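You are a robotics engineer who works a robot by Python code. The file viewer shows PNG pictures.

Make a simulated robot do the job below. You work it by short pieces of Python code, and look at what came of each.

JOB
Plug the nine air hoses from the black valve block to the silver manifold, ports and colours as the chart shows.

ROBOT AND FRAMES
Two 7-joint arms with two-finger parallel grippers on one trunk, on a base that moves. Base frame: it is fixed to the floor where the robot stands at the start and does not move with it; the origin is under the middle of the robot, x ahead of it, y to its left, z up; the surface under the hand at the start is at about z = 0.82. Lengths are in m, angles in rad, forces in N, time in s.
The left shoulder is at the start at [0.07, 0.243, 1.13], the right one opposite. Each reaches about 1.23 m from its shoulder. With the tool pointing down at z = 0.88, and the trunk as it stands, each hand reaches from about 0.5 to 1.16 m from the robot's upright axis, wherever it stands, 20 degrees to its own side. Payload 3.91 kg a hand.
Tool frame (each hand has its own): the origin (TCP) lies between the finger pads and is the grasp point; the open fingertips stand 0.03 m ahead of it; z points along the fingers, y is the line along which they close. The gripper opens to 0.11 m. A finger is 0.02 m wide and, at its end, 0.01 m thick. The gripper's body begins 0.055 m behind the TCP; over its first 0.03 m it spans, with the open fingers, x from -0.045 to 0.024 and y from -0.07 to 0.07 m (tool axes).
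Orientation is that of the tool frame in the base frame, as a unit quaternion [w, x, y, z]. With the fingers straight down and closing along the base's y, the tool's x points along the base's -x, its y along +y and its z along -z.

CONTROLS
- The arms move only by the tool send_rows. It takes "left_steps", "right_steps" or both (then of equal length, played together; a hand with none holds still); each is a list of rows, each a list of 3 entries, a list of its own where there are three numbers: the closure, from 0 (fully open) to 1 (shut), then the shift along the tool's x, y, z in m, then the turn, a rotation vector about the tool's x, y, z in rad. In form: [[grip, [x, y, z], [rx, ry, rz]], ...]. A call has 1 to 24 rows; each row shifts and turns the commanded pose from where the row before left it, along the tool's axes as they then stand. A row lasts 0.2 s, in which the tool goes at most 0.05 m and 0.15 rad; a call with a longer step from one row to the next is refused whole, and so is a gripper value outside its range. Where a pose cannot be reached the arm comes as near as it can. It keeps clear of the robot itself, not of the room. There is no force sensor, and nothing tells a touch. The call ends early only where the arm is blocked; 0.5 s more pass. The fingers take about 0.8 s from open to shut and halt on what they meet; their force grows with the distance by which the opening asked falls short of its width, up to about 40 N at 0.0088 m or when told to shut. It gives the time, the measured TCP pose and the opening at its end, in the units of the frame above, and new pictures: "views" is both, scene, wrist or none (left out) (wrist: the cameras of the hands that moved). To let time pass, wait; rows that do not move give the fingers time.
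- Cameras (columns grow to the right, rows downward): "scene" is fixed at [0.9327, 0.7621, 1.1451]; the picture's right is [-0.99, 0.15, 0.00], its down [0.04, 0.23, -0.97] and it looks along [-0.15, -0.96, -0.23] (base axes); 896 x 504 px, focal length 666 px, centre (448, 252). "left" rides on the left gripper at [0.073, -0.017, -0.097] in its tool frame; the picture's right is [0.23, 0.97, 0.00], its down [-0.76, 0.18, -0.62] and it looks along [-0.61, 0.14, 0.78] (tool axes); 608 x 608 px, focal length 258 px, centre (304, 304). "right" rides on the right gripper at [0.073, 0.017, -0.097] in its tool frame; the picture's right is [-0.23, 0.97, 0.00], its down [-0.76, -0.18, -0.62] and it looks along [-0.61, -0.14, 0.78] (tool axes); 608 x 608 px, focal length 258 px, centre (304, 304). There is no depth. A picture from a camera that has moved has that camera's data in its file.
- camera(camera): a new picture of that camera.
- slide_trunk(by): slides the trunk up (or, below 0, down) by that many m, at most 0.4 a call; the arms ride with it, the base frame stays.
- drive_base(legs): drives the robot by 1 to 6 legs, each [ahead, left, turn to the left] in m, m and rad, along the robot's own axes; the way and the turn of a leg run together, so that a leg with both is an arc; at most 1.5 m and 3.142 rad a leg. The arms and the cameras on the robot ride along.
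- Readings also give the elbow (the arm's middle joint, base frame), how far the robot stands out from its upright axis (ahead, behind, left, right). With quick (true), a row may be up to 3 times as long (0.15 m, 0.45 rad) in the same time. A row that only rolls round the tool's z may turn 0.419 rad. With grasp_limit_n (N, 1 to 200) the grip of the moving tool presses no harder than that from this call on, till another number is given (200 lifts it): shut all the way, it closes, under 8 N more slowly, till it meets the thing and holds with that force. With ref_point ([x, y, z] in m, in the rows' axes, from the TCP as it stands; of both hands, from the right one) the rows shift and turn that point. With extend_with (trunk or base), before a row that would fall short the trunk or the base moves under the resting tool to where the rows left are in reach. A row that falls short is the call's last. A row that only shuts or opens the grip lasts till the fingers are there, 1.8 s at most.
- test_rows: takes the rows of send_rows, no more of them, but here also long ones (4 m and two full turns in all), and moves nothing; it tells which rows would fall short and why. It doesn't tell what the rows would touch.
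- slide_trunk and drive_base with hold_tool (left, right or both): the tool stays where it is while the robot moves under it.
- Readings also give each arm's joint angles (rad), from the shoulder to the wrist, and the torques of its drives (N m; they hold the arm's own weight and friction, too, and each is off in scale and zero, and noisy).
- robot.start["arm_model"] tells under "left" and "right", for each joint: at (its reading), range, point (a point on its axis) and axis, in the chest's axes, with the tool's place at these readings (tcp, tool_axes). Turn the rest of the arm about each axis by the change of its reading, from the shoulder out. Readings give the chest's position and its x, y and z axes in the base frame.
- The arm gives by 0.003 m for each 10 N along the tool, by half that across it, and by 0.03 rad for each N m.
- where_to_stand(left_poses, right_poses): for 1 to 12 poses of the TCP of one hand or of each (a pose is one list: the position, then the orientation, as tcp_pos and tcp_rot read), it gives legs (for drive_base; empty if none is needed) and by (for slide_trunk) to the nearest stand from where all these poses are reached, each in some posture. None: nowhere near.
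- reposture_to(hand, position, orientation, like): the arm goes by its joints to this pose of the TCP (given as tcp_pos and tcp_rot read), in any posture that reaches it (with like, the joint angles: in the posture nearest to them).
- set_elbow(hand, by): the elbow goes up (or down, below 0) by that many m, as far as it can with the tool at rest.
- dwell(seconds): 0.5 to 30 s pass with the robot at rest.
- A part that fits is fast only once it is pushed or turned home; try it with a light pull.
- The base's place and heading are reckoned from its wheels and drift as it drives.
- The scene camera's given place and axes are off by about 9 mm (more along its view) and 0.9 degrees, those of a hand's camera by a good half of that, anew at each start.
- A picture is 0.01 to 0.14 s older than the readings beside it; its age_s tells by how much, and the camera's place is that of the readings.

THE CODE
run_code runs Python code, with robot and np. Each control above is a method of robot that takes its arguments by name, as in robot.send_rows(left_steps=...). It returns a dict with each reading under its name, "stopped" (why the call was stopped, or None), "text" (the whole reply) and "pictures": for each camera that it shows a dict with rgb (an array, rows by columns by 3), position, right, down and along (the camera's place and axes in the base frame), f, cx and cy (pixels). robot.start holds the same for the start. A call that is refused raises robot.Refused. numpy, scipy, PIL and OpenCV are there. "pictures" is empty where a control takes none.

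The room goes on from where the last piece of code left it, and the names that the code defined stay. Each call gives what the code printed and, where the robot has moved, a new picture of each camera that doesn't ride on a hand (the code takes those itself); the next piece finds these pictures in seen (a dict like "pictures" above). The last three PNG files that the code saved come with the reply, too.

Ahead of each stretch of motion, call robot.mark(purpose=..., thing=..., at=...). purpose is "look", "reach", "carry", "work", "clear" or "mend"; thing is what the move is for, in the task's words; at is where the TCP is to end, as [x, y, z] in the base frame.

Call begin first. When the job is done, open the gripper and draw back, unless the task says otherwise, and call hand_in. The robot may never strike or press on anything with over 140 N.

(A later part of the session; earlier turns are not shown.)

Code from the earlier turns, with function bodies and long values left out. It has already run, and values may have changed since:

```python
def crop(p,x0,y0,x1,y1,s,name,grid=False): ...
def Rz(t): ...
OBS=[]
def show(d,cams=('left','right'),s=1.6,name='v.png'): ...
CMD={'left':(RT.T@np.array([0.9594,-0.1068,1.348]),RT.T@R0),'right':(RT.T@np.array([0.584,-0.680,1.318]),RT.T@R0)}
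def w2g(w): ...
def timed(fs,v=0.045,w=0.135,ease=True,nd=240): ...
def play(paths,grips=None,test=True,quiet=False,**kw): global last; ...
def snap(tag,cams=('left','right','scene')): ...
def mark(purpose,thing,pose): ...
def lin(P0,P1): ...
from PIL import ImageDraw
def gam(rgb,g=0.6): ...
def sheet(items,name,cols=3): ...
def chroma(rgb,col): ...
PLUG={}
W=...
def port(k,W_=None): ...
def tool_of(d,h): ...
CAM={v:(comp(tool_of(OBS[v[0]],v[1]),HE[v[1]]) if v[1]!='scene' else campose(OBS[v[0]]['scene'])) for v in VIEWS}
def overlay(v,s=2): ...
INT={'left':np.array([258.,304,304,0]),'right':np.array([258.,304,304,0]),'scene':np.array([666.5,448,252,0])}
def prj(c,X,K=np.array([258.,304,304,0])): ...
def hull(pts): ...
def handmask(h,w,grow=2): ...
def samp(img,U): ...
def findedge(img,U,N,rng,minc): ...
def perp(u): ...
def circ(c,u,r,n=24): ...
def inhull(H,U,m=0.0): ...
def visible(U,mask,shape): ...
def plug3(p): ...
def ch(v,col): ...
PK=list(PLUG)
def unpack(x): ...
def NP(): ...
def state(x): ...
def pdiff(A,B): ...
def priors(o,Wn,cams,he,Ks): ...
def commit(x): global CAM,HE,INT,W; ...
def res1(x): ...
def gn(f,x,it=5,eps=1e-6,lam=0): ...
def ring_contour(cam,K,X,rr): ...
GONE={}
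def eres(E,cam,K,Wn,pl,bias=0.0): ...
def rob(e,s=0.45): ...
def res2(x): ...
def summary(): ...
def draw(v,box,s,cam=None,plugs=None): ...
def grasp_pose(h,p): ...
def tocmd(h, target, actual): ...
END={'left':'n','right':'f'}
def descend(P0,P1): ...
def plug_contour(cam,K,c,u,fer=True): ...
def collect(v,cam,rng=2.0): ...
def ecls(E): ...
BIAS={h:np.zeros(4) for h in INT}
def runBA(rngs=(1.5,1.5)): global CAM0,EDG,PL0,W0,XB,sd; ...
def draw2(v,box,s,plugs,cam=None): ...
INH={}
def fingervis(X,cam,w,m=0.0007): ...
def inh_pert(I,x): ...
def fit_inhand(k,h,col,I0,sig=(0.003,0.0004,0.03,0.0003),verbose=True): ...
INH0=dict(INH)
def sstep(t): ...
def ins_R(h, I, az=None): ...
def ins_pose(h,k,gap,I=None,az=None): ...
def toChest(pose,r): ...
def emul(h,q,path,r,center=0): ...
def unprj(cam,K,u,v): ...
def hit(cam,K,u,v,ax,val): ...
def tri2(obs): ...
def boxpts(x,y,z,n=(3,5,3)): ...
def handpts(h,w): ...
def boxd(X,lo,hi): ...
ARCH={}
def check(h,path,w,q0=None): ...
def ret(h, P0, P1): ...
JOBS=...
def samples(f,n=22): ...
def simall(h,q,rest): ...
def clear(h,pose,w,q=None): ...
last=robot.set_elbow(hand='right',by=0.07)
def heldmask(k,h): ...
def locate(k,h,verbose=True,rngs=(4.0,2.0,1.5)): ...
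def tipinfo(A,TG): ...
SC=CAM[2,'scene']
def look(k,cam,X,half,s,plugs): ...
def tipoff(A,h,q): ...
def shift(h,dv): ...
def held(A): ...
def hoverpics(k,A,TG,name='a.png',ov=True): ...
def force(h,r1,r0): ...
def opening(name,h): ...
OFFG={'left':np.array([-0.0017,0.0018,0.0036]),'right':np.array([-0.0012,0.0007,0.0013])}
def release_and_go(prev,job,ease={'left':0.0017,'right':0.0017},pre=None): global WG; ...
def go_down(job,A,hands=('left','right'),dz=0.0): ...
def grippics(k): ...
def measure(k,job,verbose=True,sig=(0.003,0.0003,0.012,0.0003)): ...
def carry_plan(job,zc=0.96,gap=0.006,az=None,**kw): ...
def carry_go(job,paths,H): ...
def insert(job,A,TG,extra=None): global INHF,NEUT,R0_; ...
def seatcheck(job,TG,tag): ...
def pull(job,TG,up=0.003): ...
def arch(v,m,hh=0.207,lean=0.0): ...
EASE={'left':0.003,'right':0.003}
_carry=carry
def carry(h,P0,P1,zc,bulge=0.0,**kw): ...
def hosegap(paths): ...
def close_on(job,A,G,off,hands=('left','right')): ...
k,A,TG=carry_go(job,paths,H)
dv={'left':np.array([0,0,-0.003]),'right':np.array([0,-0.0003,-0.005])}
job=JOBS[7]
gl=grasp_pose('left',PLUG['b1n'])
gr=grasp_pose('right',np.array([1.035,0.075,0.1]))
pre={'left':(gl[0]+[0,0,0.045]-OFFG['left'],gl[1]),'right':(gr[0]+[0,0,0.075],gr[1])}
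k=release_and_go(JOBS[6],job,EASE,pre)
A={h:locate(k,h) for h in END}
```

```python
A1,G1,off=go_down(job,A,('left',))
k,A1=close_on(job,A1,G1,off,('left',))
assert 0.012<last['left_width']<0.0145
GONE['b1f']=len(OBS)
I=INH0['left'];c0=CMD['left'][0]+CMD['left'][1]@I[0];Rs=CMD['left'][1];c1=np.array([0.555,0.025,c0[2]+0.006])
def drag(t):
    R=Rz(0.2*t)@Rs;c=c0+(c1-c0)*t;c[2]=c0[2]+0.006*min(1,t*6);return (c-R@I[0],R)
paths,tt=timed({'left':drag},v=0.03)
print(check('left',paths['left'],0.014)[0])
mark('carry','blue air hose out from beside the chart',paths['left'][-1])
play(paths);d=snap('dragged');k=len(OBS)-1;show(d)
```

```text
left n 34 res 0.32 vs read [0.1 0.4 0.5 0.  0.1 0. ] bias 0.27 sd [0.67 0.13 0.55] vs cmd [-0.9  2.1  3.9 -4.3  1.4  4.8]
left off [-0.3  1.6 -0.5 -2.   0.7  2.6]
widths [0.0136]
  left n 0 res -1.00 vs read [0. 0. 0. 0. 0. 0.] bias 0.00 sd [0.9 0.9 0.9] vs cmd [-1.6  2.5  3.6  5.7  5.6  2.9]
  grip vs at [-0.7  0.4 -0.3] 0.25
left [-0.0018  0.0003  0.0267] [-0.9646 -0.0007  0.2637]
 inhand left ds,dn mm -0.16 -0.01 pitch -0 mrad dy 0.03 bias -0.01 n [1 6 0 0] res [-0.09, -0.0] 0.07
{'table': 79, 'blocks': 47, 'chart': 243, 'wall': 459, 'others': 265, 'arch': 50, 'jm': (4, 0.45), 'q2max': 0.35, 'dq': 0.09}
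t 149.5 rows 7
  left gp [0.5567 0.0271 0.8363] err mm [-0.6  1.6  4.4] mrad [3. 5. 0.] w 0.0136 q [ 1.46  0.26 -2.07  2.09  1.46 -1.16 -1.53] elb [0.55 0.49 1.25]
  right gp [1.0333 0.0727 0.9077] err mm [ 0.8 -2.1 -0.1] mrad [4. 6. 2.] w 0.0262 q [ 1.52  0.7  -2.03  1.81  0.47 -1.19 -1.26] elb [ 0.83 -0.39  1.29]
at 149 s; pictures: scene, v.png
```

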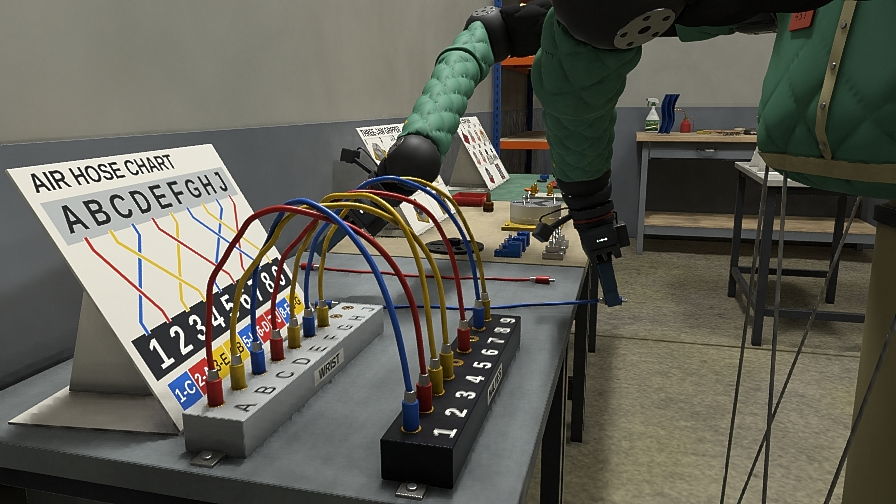

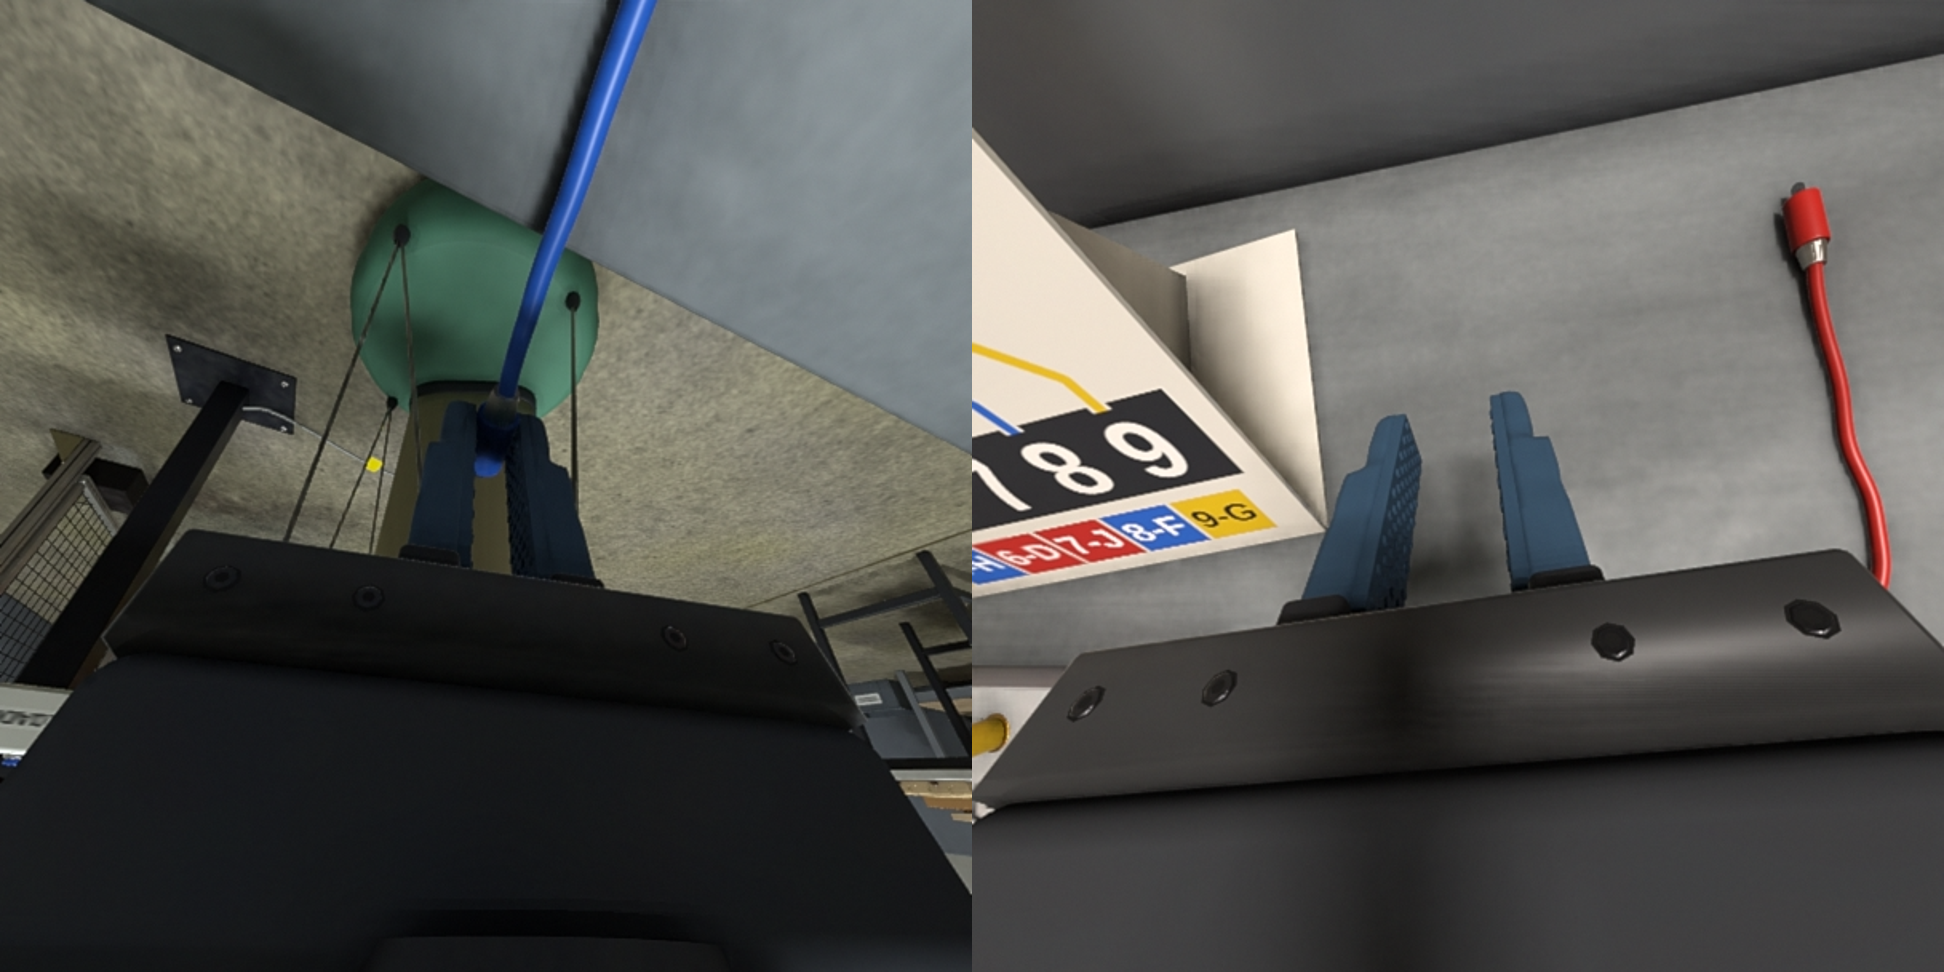

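```python
im=crop(gam(OBS[k]['scene']['rgb'],0.8),295,285,375,325,18,None);dr=ImageDraw.Draw(im)
for a_ in np.arange(0.96,1.05,0.02):
    for b_ in np.arange(0.08,0.161,0.02):
        x,y=(prj(SC,[a_,b_,0.8276],INT['scene'])-[295,285])*18;dr.ellipse([x-2,y-2,x+2,y+2],fill=(0,255,0));dr.text((x+3,y),'%.2f,%.2f'%(a_,b_),fill=(0,255,0))
im.save('a.png')
```

```text
at 149 s; pictures: a.png
```

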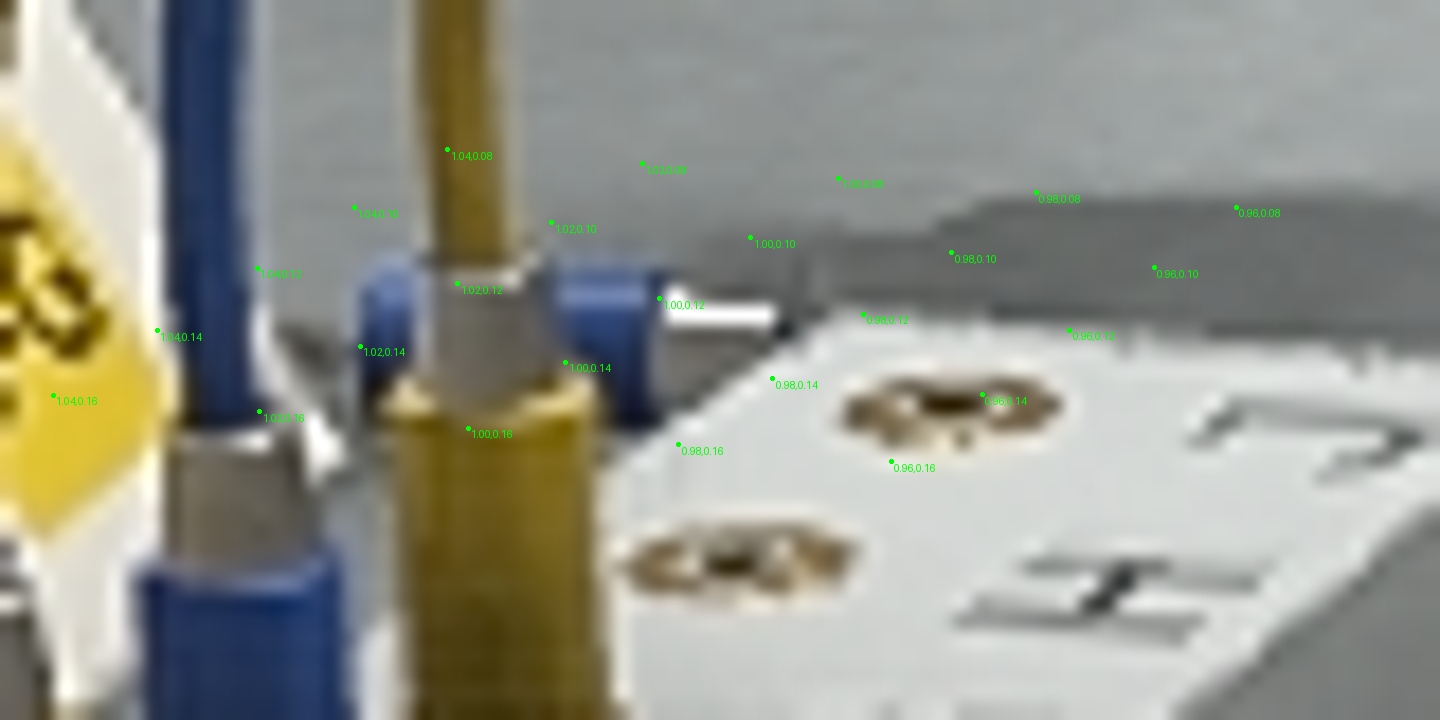

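```python
p=np.array([0.983,0.131,0.15]);g=grasp_pose('right',p);pre_r=(g[0]+[0,0,0.045]-OFFG['right'],g[1])
Ln=shift('left',[-0.0245,-0.005,0])
paths,tt=timed({'left':lin(CMD['left'],Ln),'right':lin(CMD['right'],pre_r)},v=0.025)
for h in END: print(h,check(h,paths[h],0.026)[0])
print({q:round(v*1e3) for q,v in clear('right',g,0.026).items()})
mark('reach','far plug of the blue air hose for 5-H',pre_r)
play(paths);d=snap('pre b1f');k=len(OBS)-1;show(d)
```

```text
left {'table': 83, 'blocks': 148, 'chart': 354, 'wall': 563, 'others': 264, 'arch': 148, 'jm': (4, 0.41), 'q2max': 0.25, 'dq': 0.01}
right {'table': 76, 'blocks': 66, 'chart': 46, 'wall': 210, 'others': 219, 'arch': 112, 'jm': (3, 0.53), 'q2max': 0.69, 'dq': 0.02}
{'table': 32, 'blocks': 40, 'chart': 26, 'wall': 255, 'others': 349, 'arch': 113}
t 150.9 rows 5
  left gp [0.5301 0.0213 0.8352] err mm [-2.6  0.8  3.3] mrad [ 3.  5. -2.] w 0.0136 q [ 1.45  0.25 -2.08  2.13  1.43 -1.16 -1.48] elb [0.55 0.48 1.25]
  right gp [0.9811 0.1274 0.8756] err mm [-0.8 -2.6 -1. ] mrad [ 2.  1. -1.] w 0.0262 q [ 1.47  0.61 -2.04  1.82  0.43 -1.24 -1.21] elb [ 0.83 -0.34  1.27]
at 151 s; pictures: scene, v.png
```

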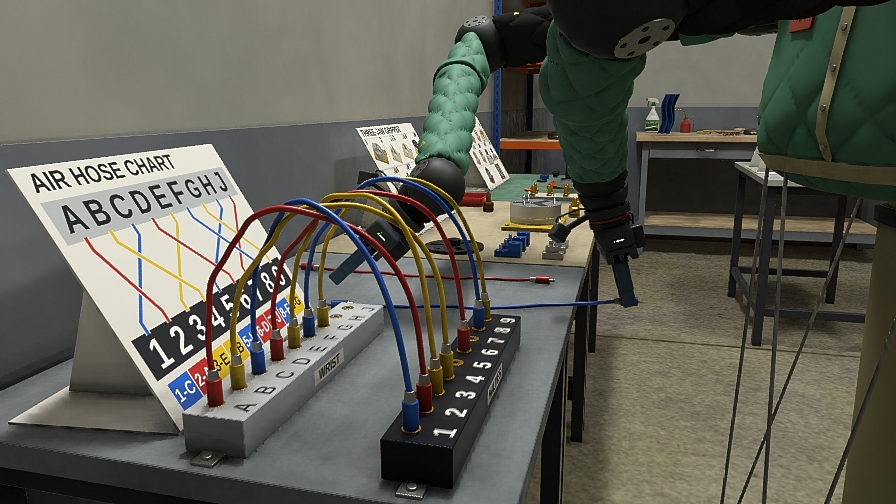

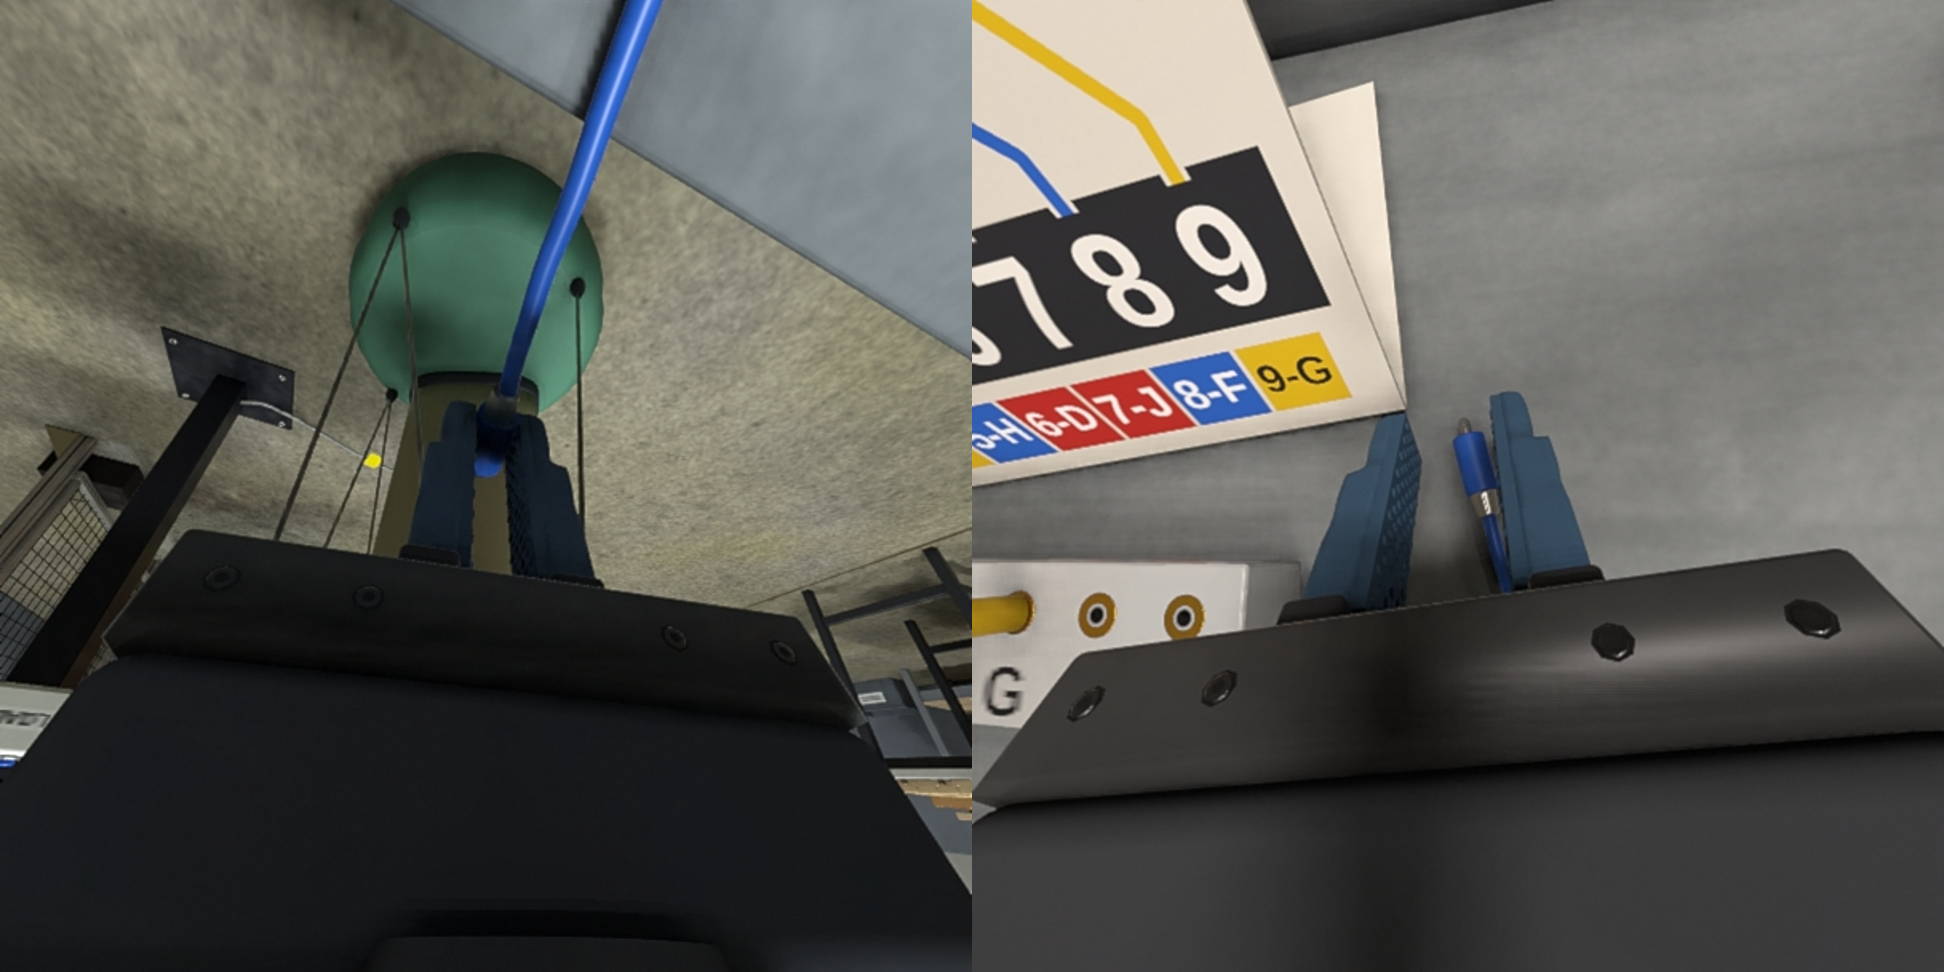

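```python
Ar=locate(k,'right');cam=CAM[k,'right'];K=INT['right']
c=hit(cam,K,(1474-972)/1.6,461/1.6,2,W['z0']+W['r']);t_=hit(cam,K,(1464-972)/1.6,418/1.6,2,W['z0']+W['r']);f_=hit(cam,K,(1489-972)/1.6,514/1.6,2,W['z0']+W['r'])
PLUG['b1f']=np.array([c[0],c[1],np.arctan2(*(t_-f_)[1::-1])]);print(PLUG['b1f'])
del GONE['b1f'];j=PK.index('b1f')
for rng in(3,2,1.5):
    E=collect((k,'right'),cam,rng);E=E[(E[:,0]==0)&(E[:,1]==j)];pl=np.array([PLUG[q] for q in PK])
    def f(x):
        p2=pl.copy();p2[j]+=x;return np.r_[rob(eres(E,cam,K,W,p2,BIAS['right'][1])),x/[0.005,0.005,0.1]]
    x,s_,c_=gn(f,np.zeros(3),4);PLUG['b1f']=PLUG['b1f']+x
print(PLUG['b1f'],s_,len(E),c_)
print({q:round(v*1e3) for q,v in clear('right',grasp_pose('right',PLUG['b1f']),0.026).items()})
draw((k,'right'),(270,240,350,340),7).save('b.png')
assert abs(PLUG['b1f'][2]-0.25)<0.2 and s_[2]<0.03
A1,G1,off=go_down(job,{'right':Ar},('right',))
k,A1=close_on(job,A1,G1,off,('right',));grippics(k)
```

```text
right n 45 res 0.17 vs read [-0.   1.8  1.  -0.2  0.3  0.2] bias 0.25 sd [0.22 0.41 0.49] vs cmd [-1.2 -0.1  0.2  1.5  2.2 -1.5]
[0.9842 0.1299 0.2411]
[0.9844 0.1296 0.2475] [0.0048 0.0012 0.0114] 21 3.1657519439066872
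{'table': 32, 'blocks': 50, 'chart': 28, 'wall': 251, 'others': 340, 'arch': 130}
  right n 63 res 0.18 vs read [ 0.   1.3 -0.8 -0.2  0.1 -0.2] bias 0.15 sd [0.19 0.05 0.18] vs cmd [-2.1  0.7 -0.6  4.6  0.3 -1.1]
right off [-0.8  0.8 -1.3  3.3 -2.1  0.4]
widths [0.0133]
  right n 32 res 0.20 vs read [ 0.5  0.3  1.   0.1  0.3 -0.2] bias 0.12 sd [0.24 0.66 0.5 ] vs cmd [-1.1 -0.8 -0.2  2.2 -0.8  1.5]
  grip vs at [ 1.  -1.5  0.4] 0.25
right [-0.0026 -0.0004  0.0292] [0.6667 0.003  0.7454]
 inhand right ds,dn mm -0.00 -0.07 pitch -1 mrad dy 0.40 bias 0.10 n [15  0  0  0] res [0.08] 0.17
at 153 s; pictures: scene, b.png, a.png
```

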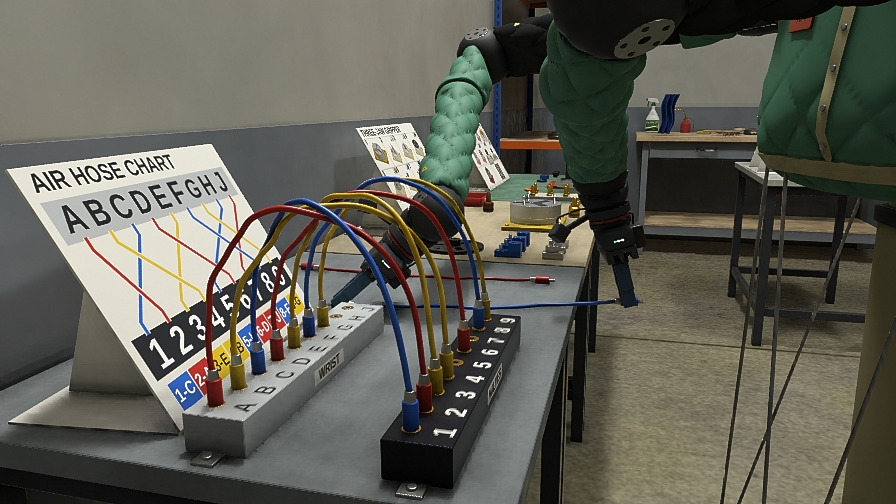

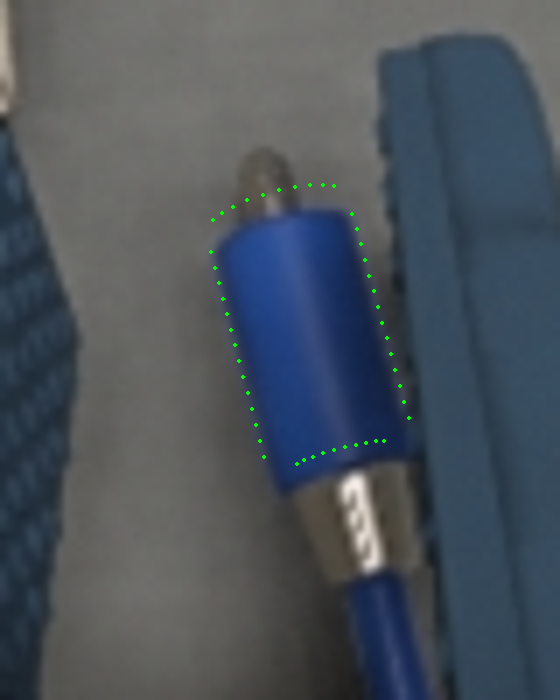

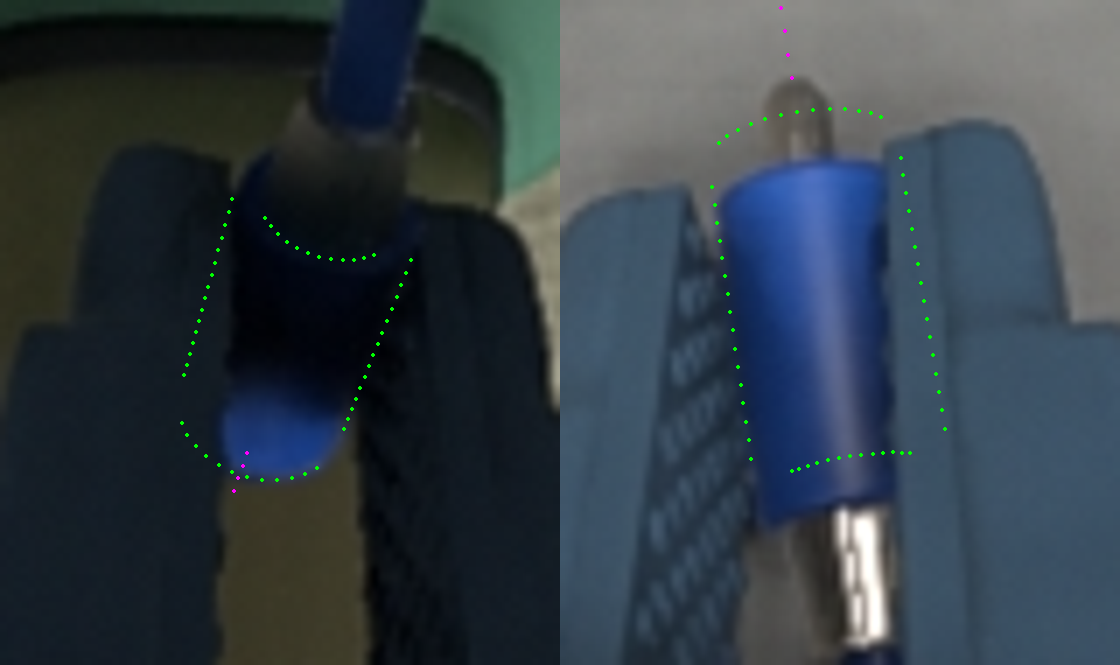

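```python
I_=inh_pert(INH0['right'],[-0.0043,0,0,0]);I_=fit_inhand(k,'right','b',I_,sig=(0.003,0.0003,0.01,0.0003))
ds=(I_[0]-INH0['right'][0])@I_[1];print(ds)
assert -0.006<ds<-0.003
u=CMD['right'][1]@I_[1];u[2]=0;u/=np.linalg.norm(u)
tg=shift('right',u*(ds-0.0005))
mark('mend','far plug of the blue air hose for 5-H',tg)
play({'right':[CMD['right'],tg,tg,tg]},{'right':[w2g(0.020),w2g(0.020),w2g(0.020),1.0]},quiet=True)
d=snap('regrip b1f');k=len(OBS)-1;print(last['right_width'])
INH['right']=fit_inhand(k,'right','b',INH0['right'],sig=(0.003,0.0003,0.01,0.0003));grippics(k)
```

```text
inhand right ds,dn mm 0.51 0.01 pitch 2 mrad dy 0.47 bias -0.09 n [16 11  0  9] res [0.07, -0.13, -0.06] 0.21
-0.003785026089440708
0.0133
 inhand right ds,dn mm 0.94 0.03 pitch 3 mrad dy 0.45 bias -0.11 n [16 13  0  9] res [0.11, -0.19, -0.13] 0.22
at 154 s; pictures: scene, a.png
```

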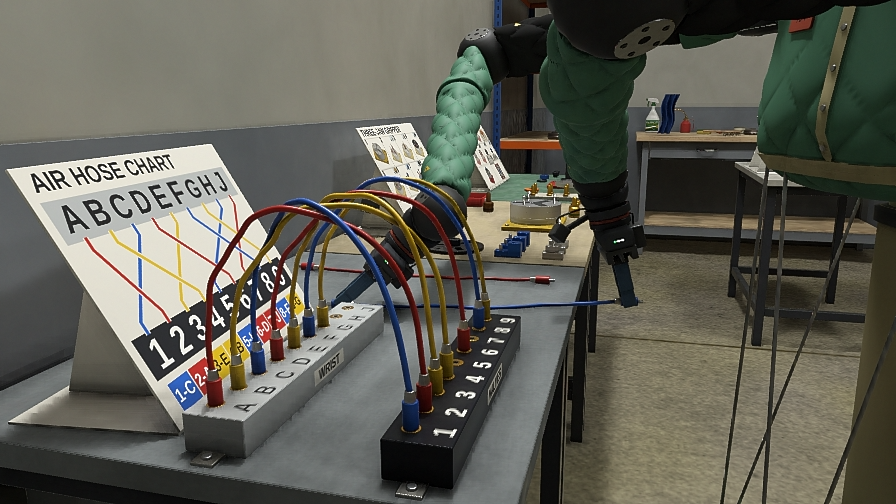

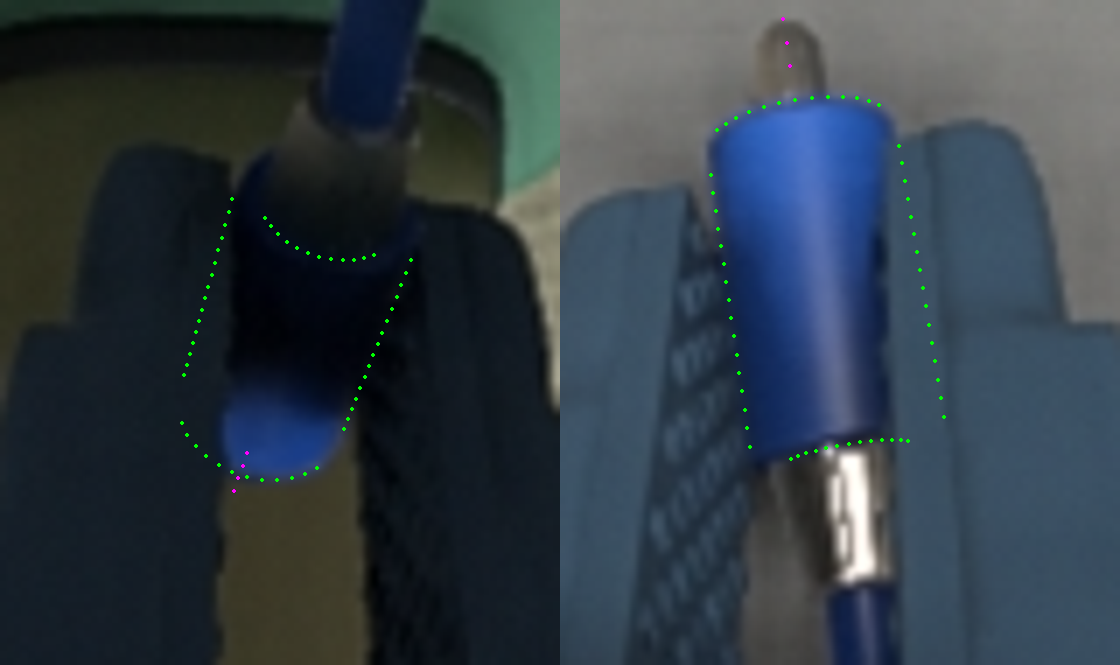

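```python
INH0['right']=INH['right']
OFFI={'left':np.array([-0.0029,0.0013,0.0026]),'right':np.array([0.0,-0.0002,-0.0005])}
paths,H=carry_plan(job,zc=0.98,tr=0.6,tb0=0.36,tb1=0.84,tz=0.55,td=0.78,bulge=0.04)
g=hosegap(paths);print(g)
for PL_,PR_ in zip(paths['left'],paths['right']):
    cl_,cr_=PL_[0]+PL_[1]@INH['left'][0],PR_[0]+PR_[1]@INH['right'][0];print(np.round(cl_,3),np.round(cr_,3),round(np.linalg.norm(cl_-cr_),3),{q:round(v*1e3) for q,v in clear('right',PR_,0.014).items() if q in('chart','blocks','arch')})
```

```text
left {'table': 46, 'blocks': 45, 'chart': 259, 'wall': 521, 'others': 265, 'arch': 69, 'jm': (3, 0.0), 'q2max': 0.88, 'dq': 0.14} [ 1.61  0.78 -2.52  2.07 -0.69 -1.04 -0.8 ]
right {'table': 48, 'blocks': 58, 'chart': 38, 'wall': 211, 'others': 199, 'arch': 45, 'jm': (3, 0.52), 'q2max': 0.85, 'dq': 0.17} [ 1.34  0.61 -1.76  1.59  1.52 -0.53 -0.23]
[175, 172, 172, 172, 172, 172, 172, 173, 174, 175, 176, 173, 167, 158, 148, 136, 96, 58, 48, 49, 51, 43, 36, 19, 9]
[0.53  0.02  0.843] [0.983 0.128 0.842] 0.466 {'blocks': 58, 'chart': 38, 'arch': 134}
[0.53  0.02  0.858] [0.983 0.128 0.857] 0.466 {'blocks': 75, 'chart': 44, 'arch': 147}
[0.53  0.02  0.872] [0.982 0.128 0.871] 0.465 {'blocks': 96, 'chart': 51, 'arch': 152}
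[0.531 0.02  0.886] [0.981 0.128 0.885] 0.463 {'blocks': 116, 'chart': 58, 'arch': 152}
[0.533 0.02  0.899] [0.979 0.128 0.898] 0.459 {'blocks': 134, 'chart': 65, 'arch': 153}
[0.535 0.02  0.912] [0.977 0.128 0.911] 0.455 {'blocks': 152, 'chart': 71, 'arch': 157}
[0.539 0.02  0.924] [0.974 0.128 0.923] 0.449 {'blocks': 168, 'chart': 78, 'arch': 163}
[0.544 0.02  0.934] [0.971 0.128 0.934] 0.441 {'blocks': 183, 'chart': 84, 'arch': 170}
[0.55  0.02  0.944] [0.968 0.128 0.944] 0.432 {'blocks': 196, 'chart': 90, 'arch': 175}
[0.558 0.02  0.953] [0.964 0.128 0.952] 0.421 {'blocks': 206, 'chart': 97, 'arch': 180}
[0.567 0.02  0.96 ] [0.96  0.128 0.96 ] 0.408 {'blocks': 215, 'chart': 103, 'arch': 186}
[0.578 0.028 0.967] [0.956 0.131 0.967] 0.392 {'blocks': 219, 'chart': 108, 'arch': 189}
[0.591 0.044 0.972] [0.951 0.137 0.972] 0.372 {'blocks': 221, 'chart': 112, 'arch': 188}
[0.605 0.068 0.976] [0.945 0.147 0.976] 0.349 {'blocks': 219, 'chart': 115, 'arch': 182}
[0.622 0.097 0.978] [0.94  0.159 0.978] 0.323 {'blocks': 213, 'chart': 119, 'arch': 169}
[0.643 0.131 0.98 ] [0.933 0.172 0.98 ] 0.293 {'blocks': 205, 'chart': 124, 'arch': 153}
[0.669 0.168 0.98 ] [0.924 0.187 0.98 ] 0.257 {'blocks': 196, 'chart': 130, 'arch': 135}
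[0.683 0.206 0.98 ] [0.92  0.202 0.98 ] 0.237 {'blocks': 189, 'chart': 133, 'arch': 119}
[0.683 0.25  0.98 ] [0.92 0.22 0.98] 0.239 {'blocks': 181, 'chart': 131, 'arch': 104}
[0.683 0.295 0.98 ] [0.92  0.238 0.98 ] 0.244 {'blocks': 175, 'chart': 129, 'arch': 88}
[0.683 0.341 0.98 ] [0.92  0.256 0.98 ] 0.251 {'blocks': 169, 'chart': 127, 'arch': 73}
[0.683 0.386 0.98 ] [0.92  0.274 0.98 ] 0.262 {'blocks': 160, 'chart': 125, 'arch': 57}
[0.698 0.398 0.943] [0.92  0.279 0.945] 0.252 {'blocks': 127, 'chart': 107, 'arch': 45}
[0.718 0.398 0.903] [0.92  0.279 0.905] 0.234 {'blocks': 93, 'chart': 87, 'arch': 50}
[0.723 0.398 0.886] [0.92  0.279 0.889] 0.23 {'blocks': 76, 'chart': 79, 'arch': 55}
at 154 s; pictures: scene
```

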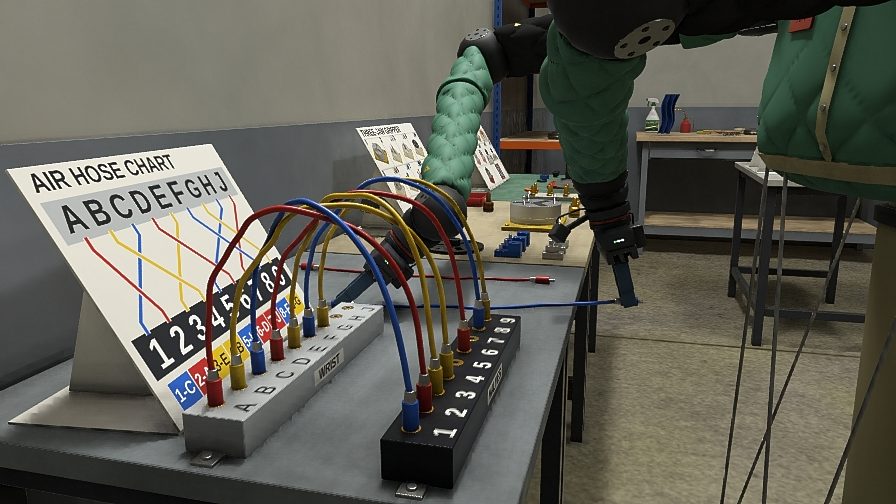

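```python
def carry(h,P0,P1,zc,bulge=0.0,**kw):
    f=_carry(h,P0,P1,zc,**kw)
    if h=='right' or not bulge: return f
    tb1=kw.get('tb1',0.92);tr=kw.get('tr',0.6)
    def g(t):
        p,R=f(t);return (p+np.array([-bulge*sstep((t-0.55*tr)/(0.45*tr))*(1-sstep((t-tb1+0.04)/(1-tb1+0.02)))+0.008*np.sin(np.pi*min(1,t/(0.6*tr))),0,0]),R)
    return g
paths,H=carry_plan(job,zc=0.98,tr=0.6,tb0=0.36,tb1=0.84,tz=0.55,td=0.78,bulge=0.04)
g=hosegap(paths);print(g)
print([round(np.linalg.norm(PL_[0]+PL_[1]@INH['left'][0]-PR_[0]-PR_[1]@INH['right'][0]),3) for PL_,PR_ in zip(paths['left'],paths['right'])])
assert min(g[:-2])>25
k,A,TG=carry_go(job,paths,H)
```

```text
left {'table': 46, 'blocks': 45, 'chart': 259, 'wall': 521, 'others': 264, 'arch': 69, 'jm': (3, 0.0), 'q2max': 0.88, 'dq': 0.15} [ 1.61  0.78 -2.52  2.07 -0.69 -1.04 -0.8 ]
right {'table': 48, 'blocks': 58, 'chart': 38, 'wall': 211, 'others': 199, 'arch': 45, 'jm': (3, 0.52), 'q2max': 0.85, 'dq': 0.17} [ 1.34  0.61 -1.76  1.59  1.52 -0.53 -0.23]
[176, 173, 173, 174, 174, 175, 176, 176, 177, 177, 178, 175, 168, 159, 149, 136, 95, 58, 48, 49, 51, 43, 36, 19, 9]
[np.float64(0.463), np.float64(0.46), np.float64(0.455), np.float64(0.448), np.float64(0.441), np.float64(0.433), np.float64(0.424), np.float64(0.414), np.float64(0.403), np.float64(0.39), np.float64(0.378), np.float64(0.364), np.float64(0.348), np.float64(0.331), np.float64(0.311), np.float64(0.287), np.float64(0.255), np.float64(0.237), np.float64(0.239), np.float64(0.244), np.float64(0.251), np.float64(0.262), np.float64(0.252), np.float64(0.234), np.float64(0.23)]
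t 160.8 rows 25
  left gp [0.7181 0.3974 0.8909] err mm [-2.8 -0.8  2.8] mrad [2. 3. 1.] w 0.0136 q [ 1.34  0.97 -2.13  2.1  -0.67 -0.88 -1.08] elb [0.22 0.7  1.23]
  right gp [0.9193 0.2725 0.8924] err mm [-0.9 -1.   0.5] mrad [-3. -3.  3.] w 0.0136 q [ 1.35  0.62 -1.77  1.62  1.49 -0.53 -0.2 ] elb [ 0.83 -0.34  1.22]
  left n 66 res 0.24 vs read [-1.3  1.  -0.8  1.1  0.4  1.3] bias -0.06 sd [0.27 0.28 0.38] vs cmd [-4.2  0.7  2.9  2.6  4.2  2. ]
  right n 88 res 0.15 vs read [ 0.1 -1.  -0.5 -0.9  0.4  0.6] bias -0.01 sd [0.08 0.26 0.2 ] vs cmd [-0.5 -2.8 -0.2 -3.1 -2.9  2.3]
 inhand left ds,dn mm -1.22 -0.09 pitch -16 mrad dy 0.08 bias -0.26 n [ 2  6  0 12] res [0.16, -0.42, -0.06] 0.32
 inhand right ds,dn mm -0.33 0.06 pitch 4 mrad dy 0.07 bias -0.13 n [ 8 13  0  9] res [0.07, -0.12, -0.09] 0.22
  TIP left [-1.58 -0.56  7.4 ] axis [-20.   3.]
  TIP right [-0.54 -2.48  6.45] axis [ 3. -8.]
at 161 s; pictures: scene, a.png
```

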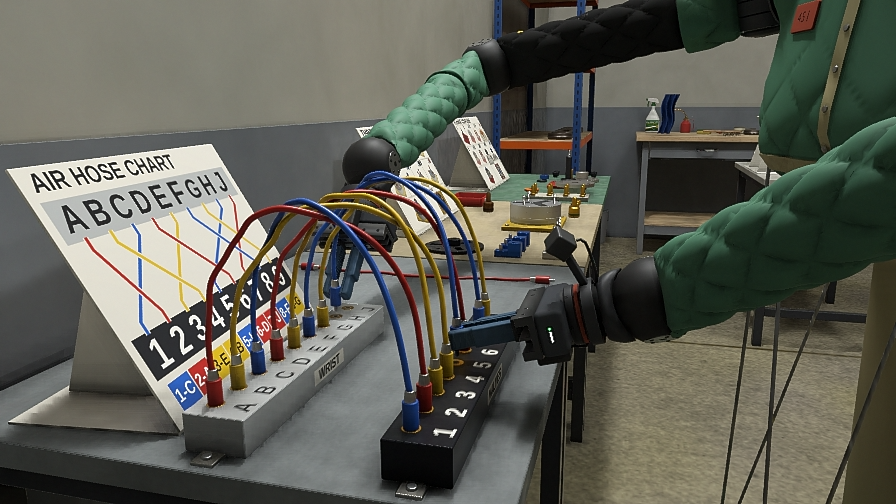

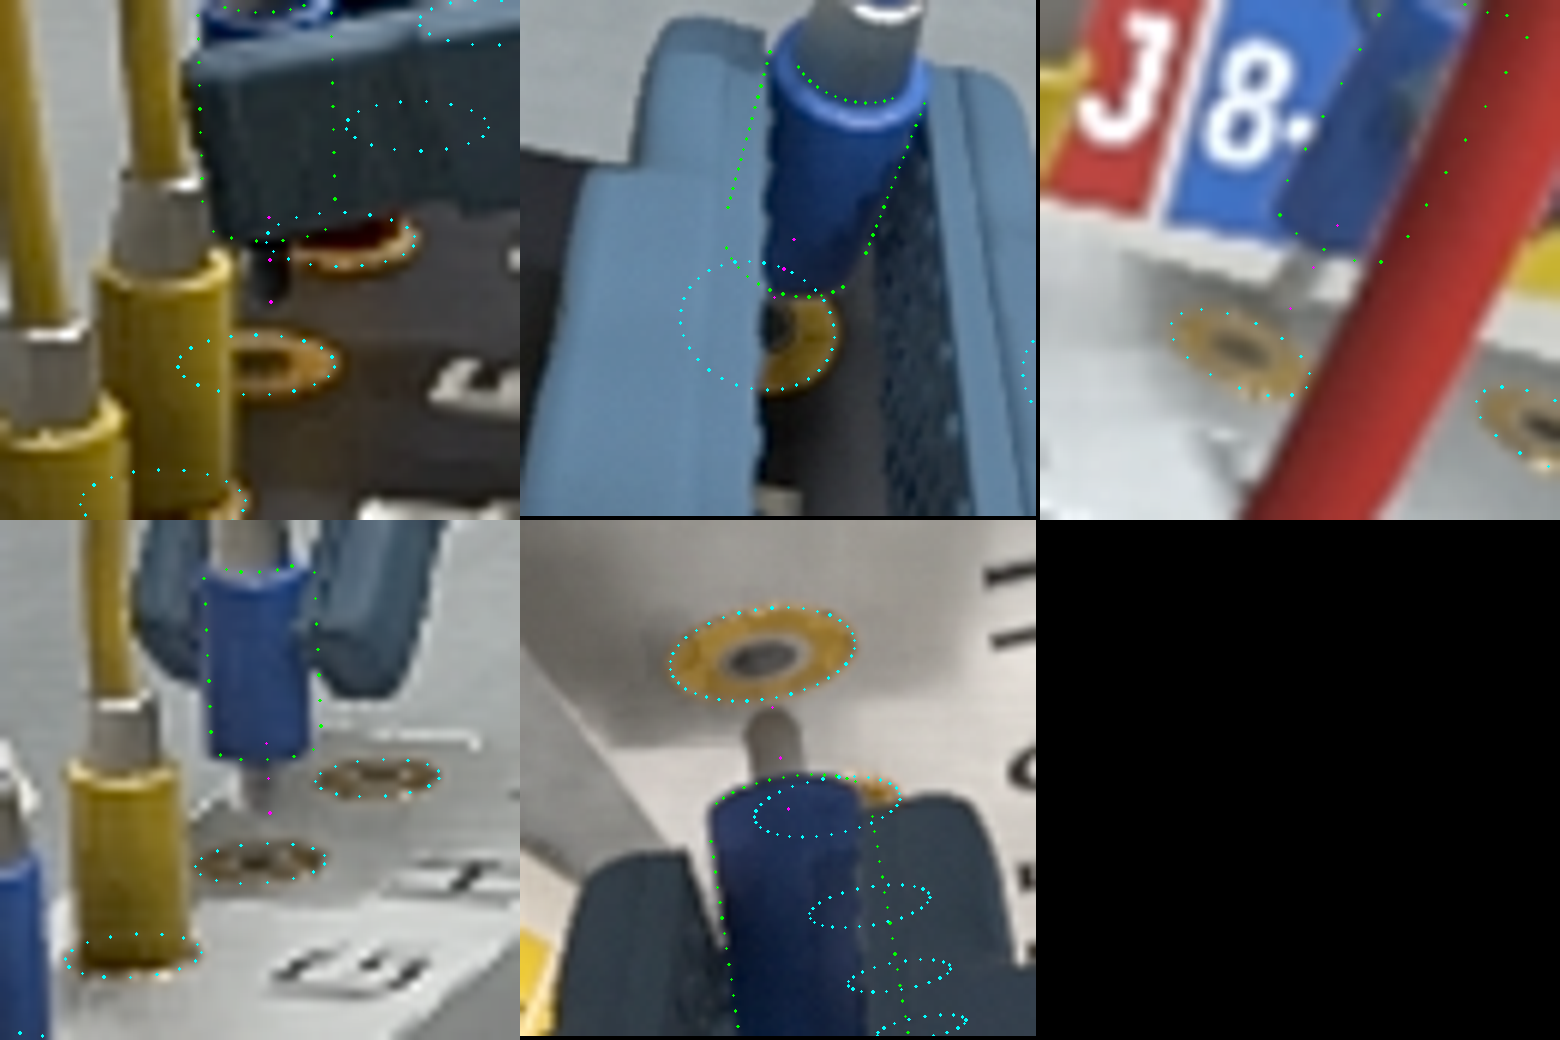

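```python
k,A,o=insert(job,A,TG,{'left':[0.0003,0,0],'right':[0.0001,0.0009,-0.0004]})
hoverpics(k,A,TG)
```

```text
in left tip [ 0.07 -0.47 -9.75] slip -0.06 F [  3.  -1. -21.] vs cmd [-4.1  0.3 11.8]
  in right tip [-0.37 -0.48 -8.97] slip -0.18 F [ -0.   5. -28.] vs cmd [-0.9 -3.1 12.2]
at 162 s; pictures: scene, a.png
```

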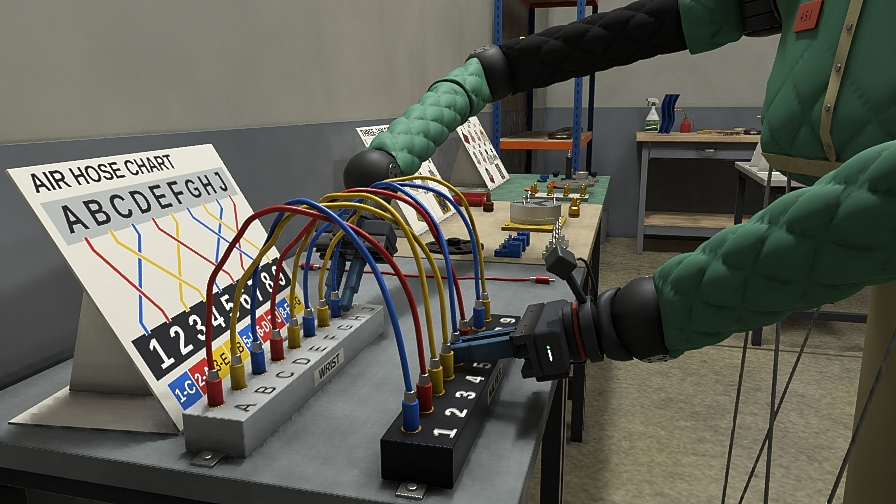

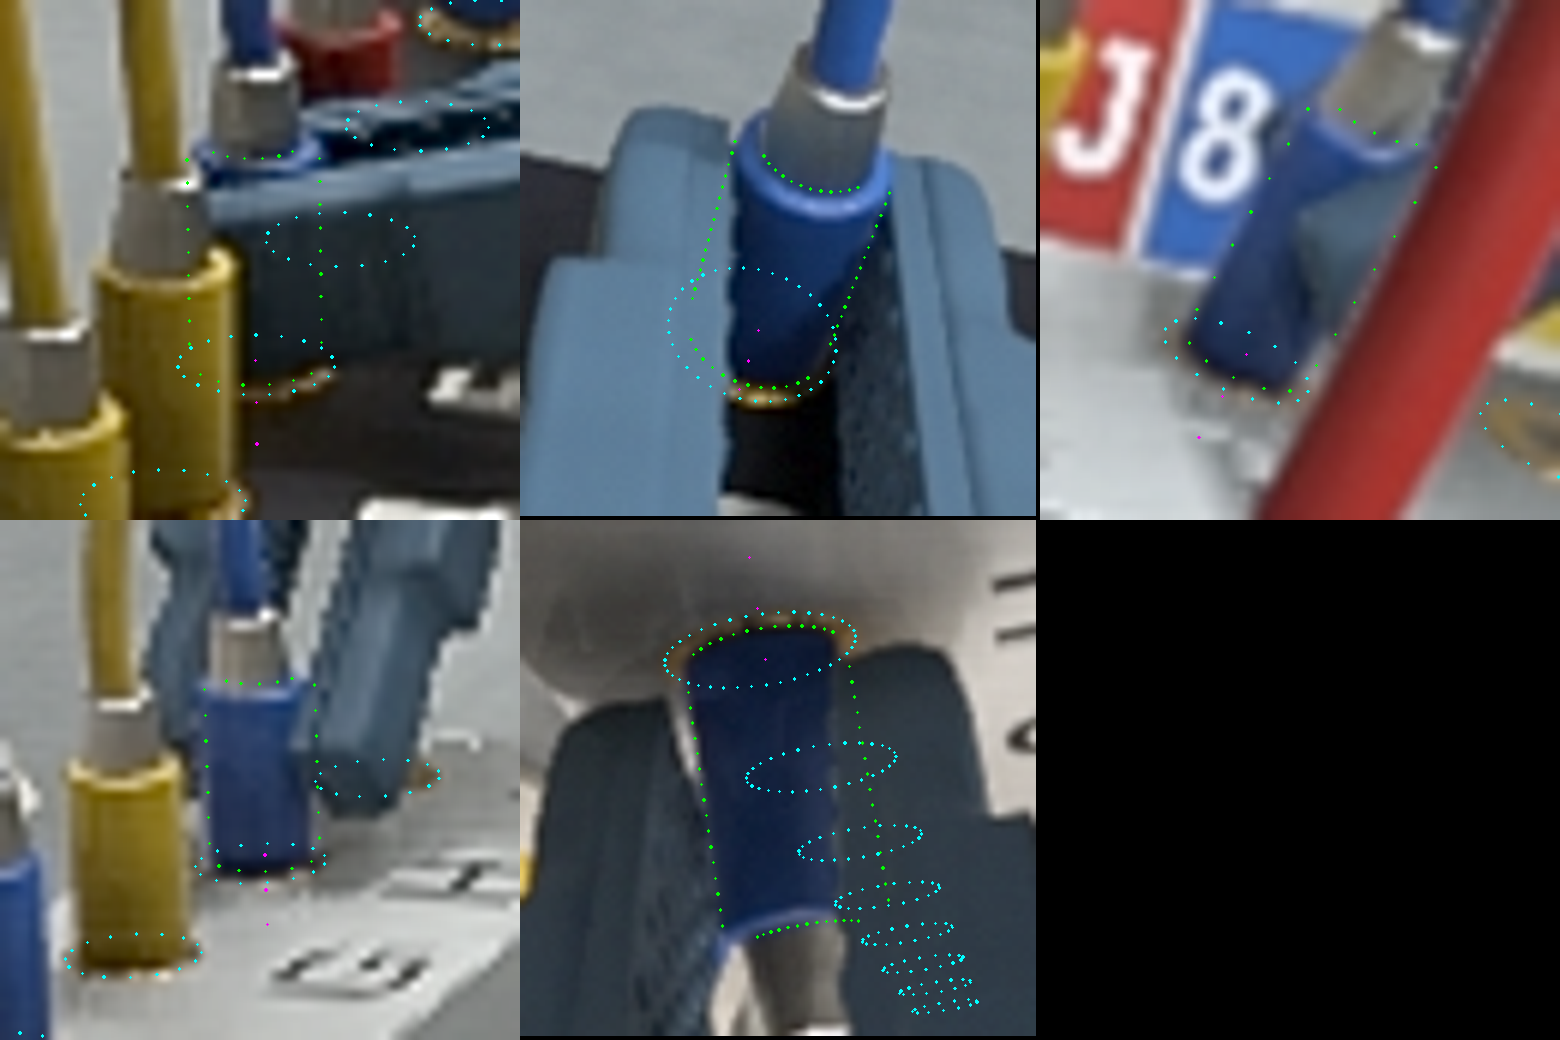

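```python
k,A,o=pull(job,TG);hoverpics(k,A,TG)
```

```text
pull left tip [-0.74  0.03 -9.04] slip -0.00 F [ 1.  1. 10.] vs cmd [-3.9  1.   0.3]
  pull right tip [-0.41 -0.44 -9.32] slip -0.07 F [ 2. -1.  8.] vs cmd [-0.4 -1.7 -3.4]
at 163 s; pictures: scene, a.png
```

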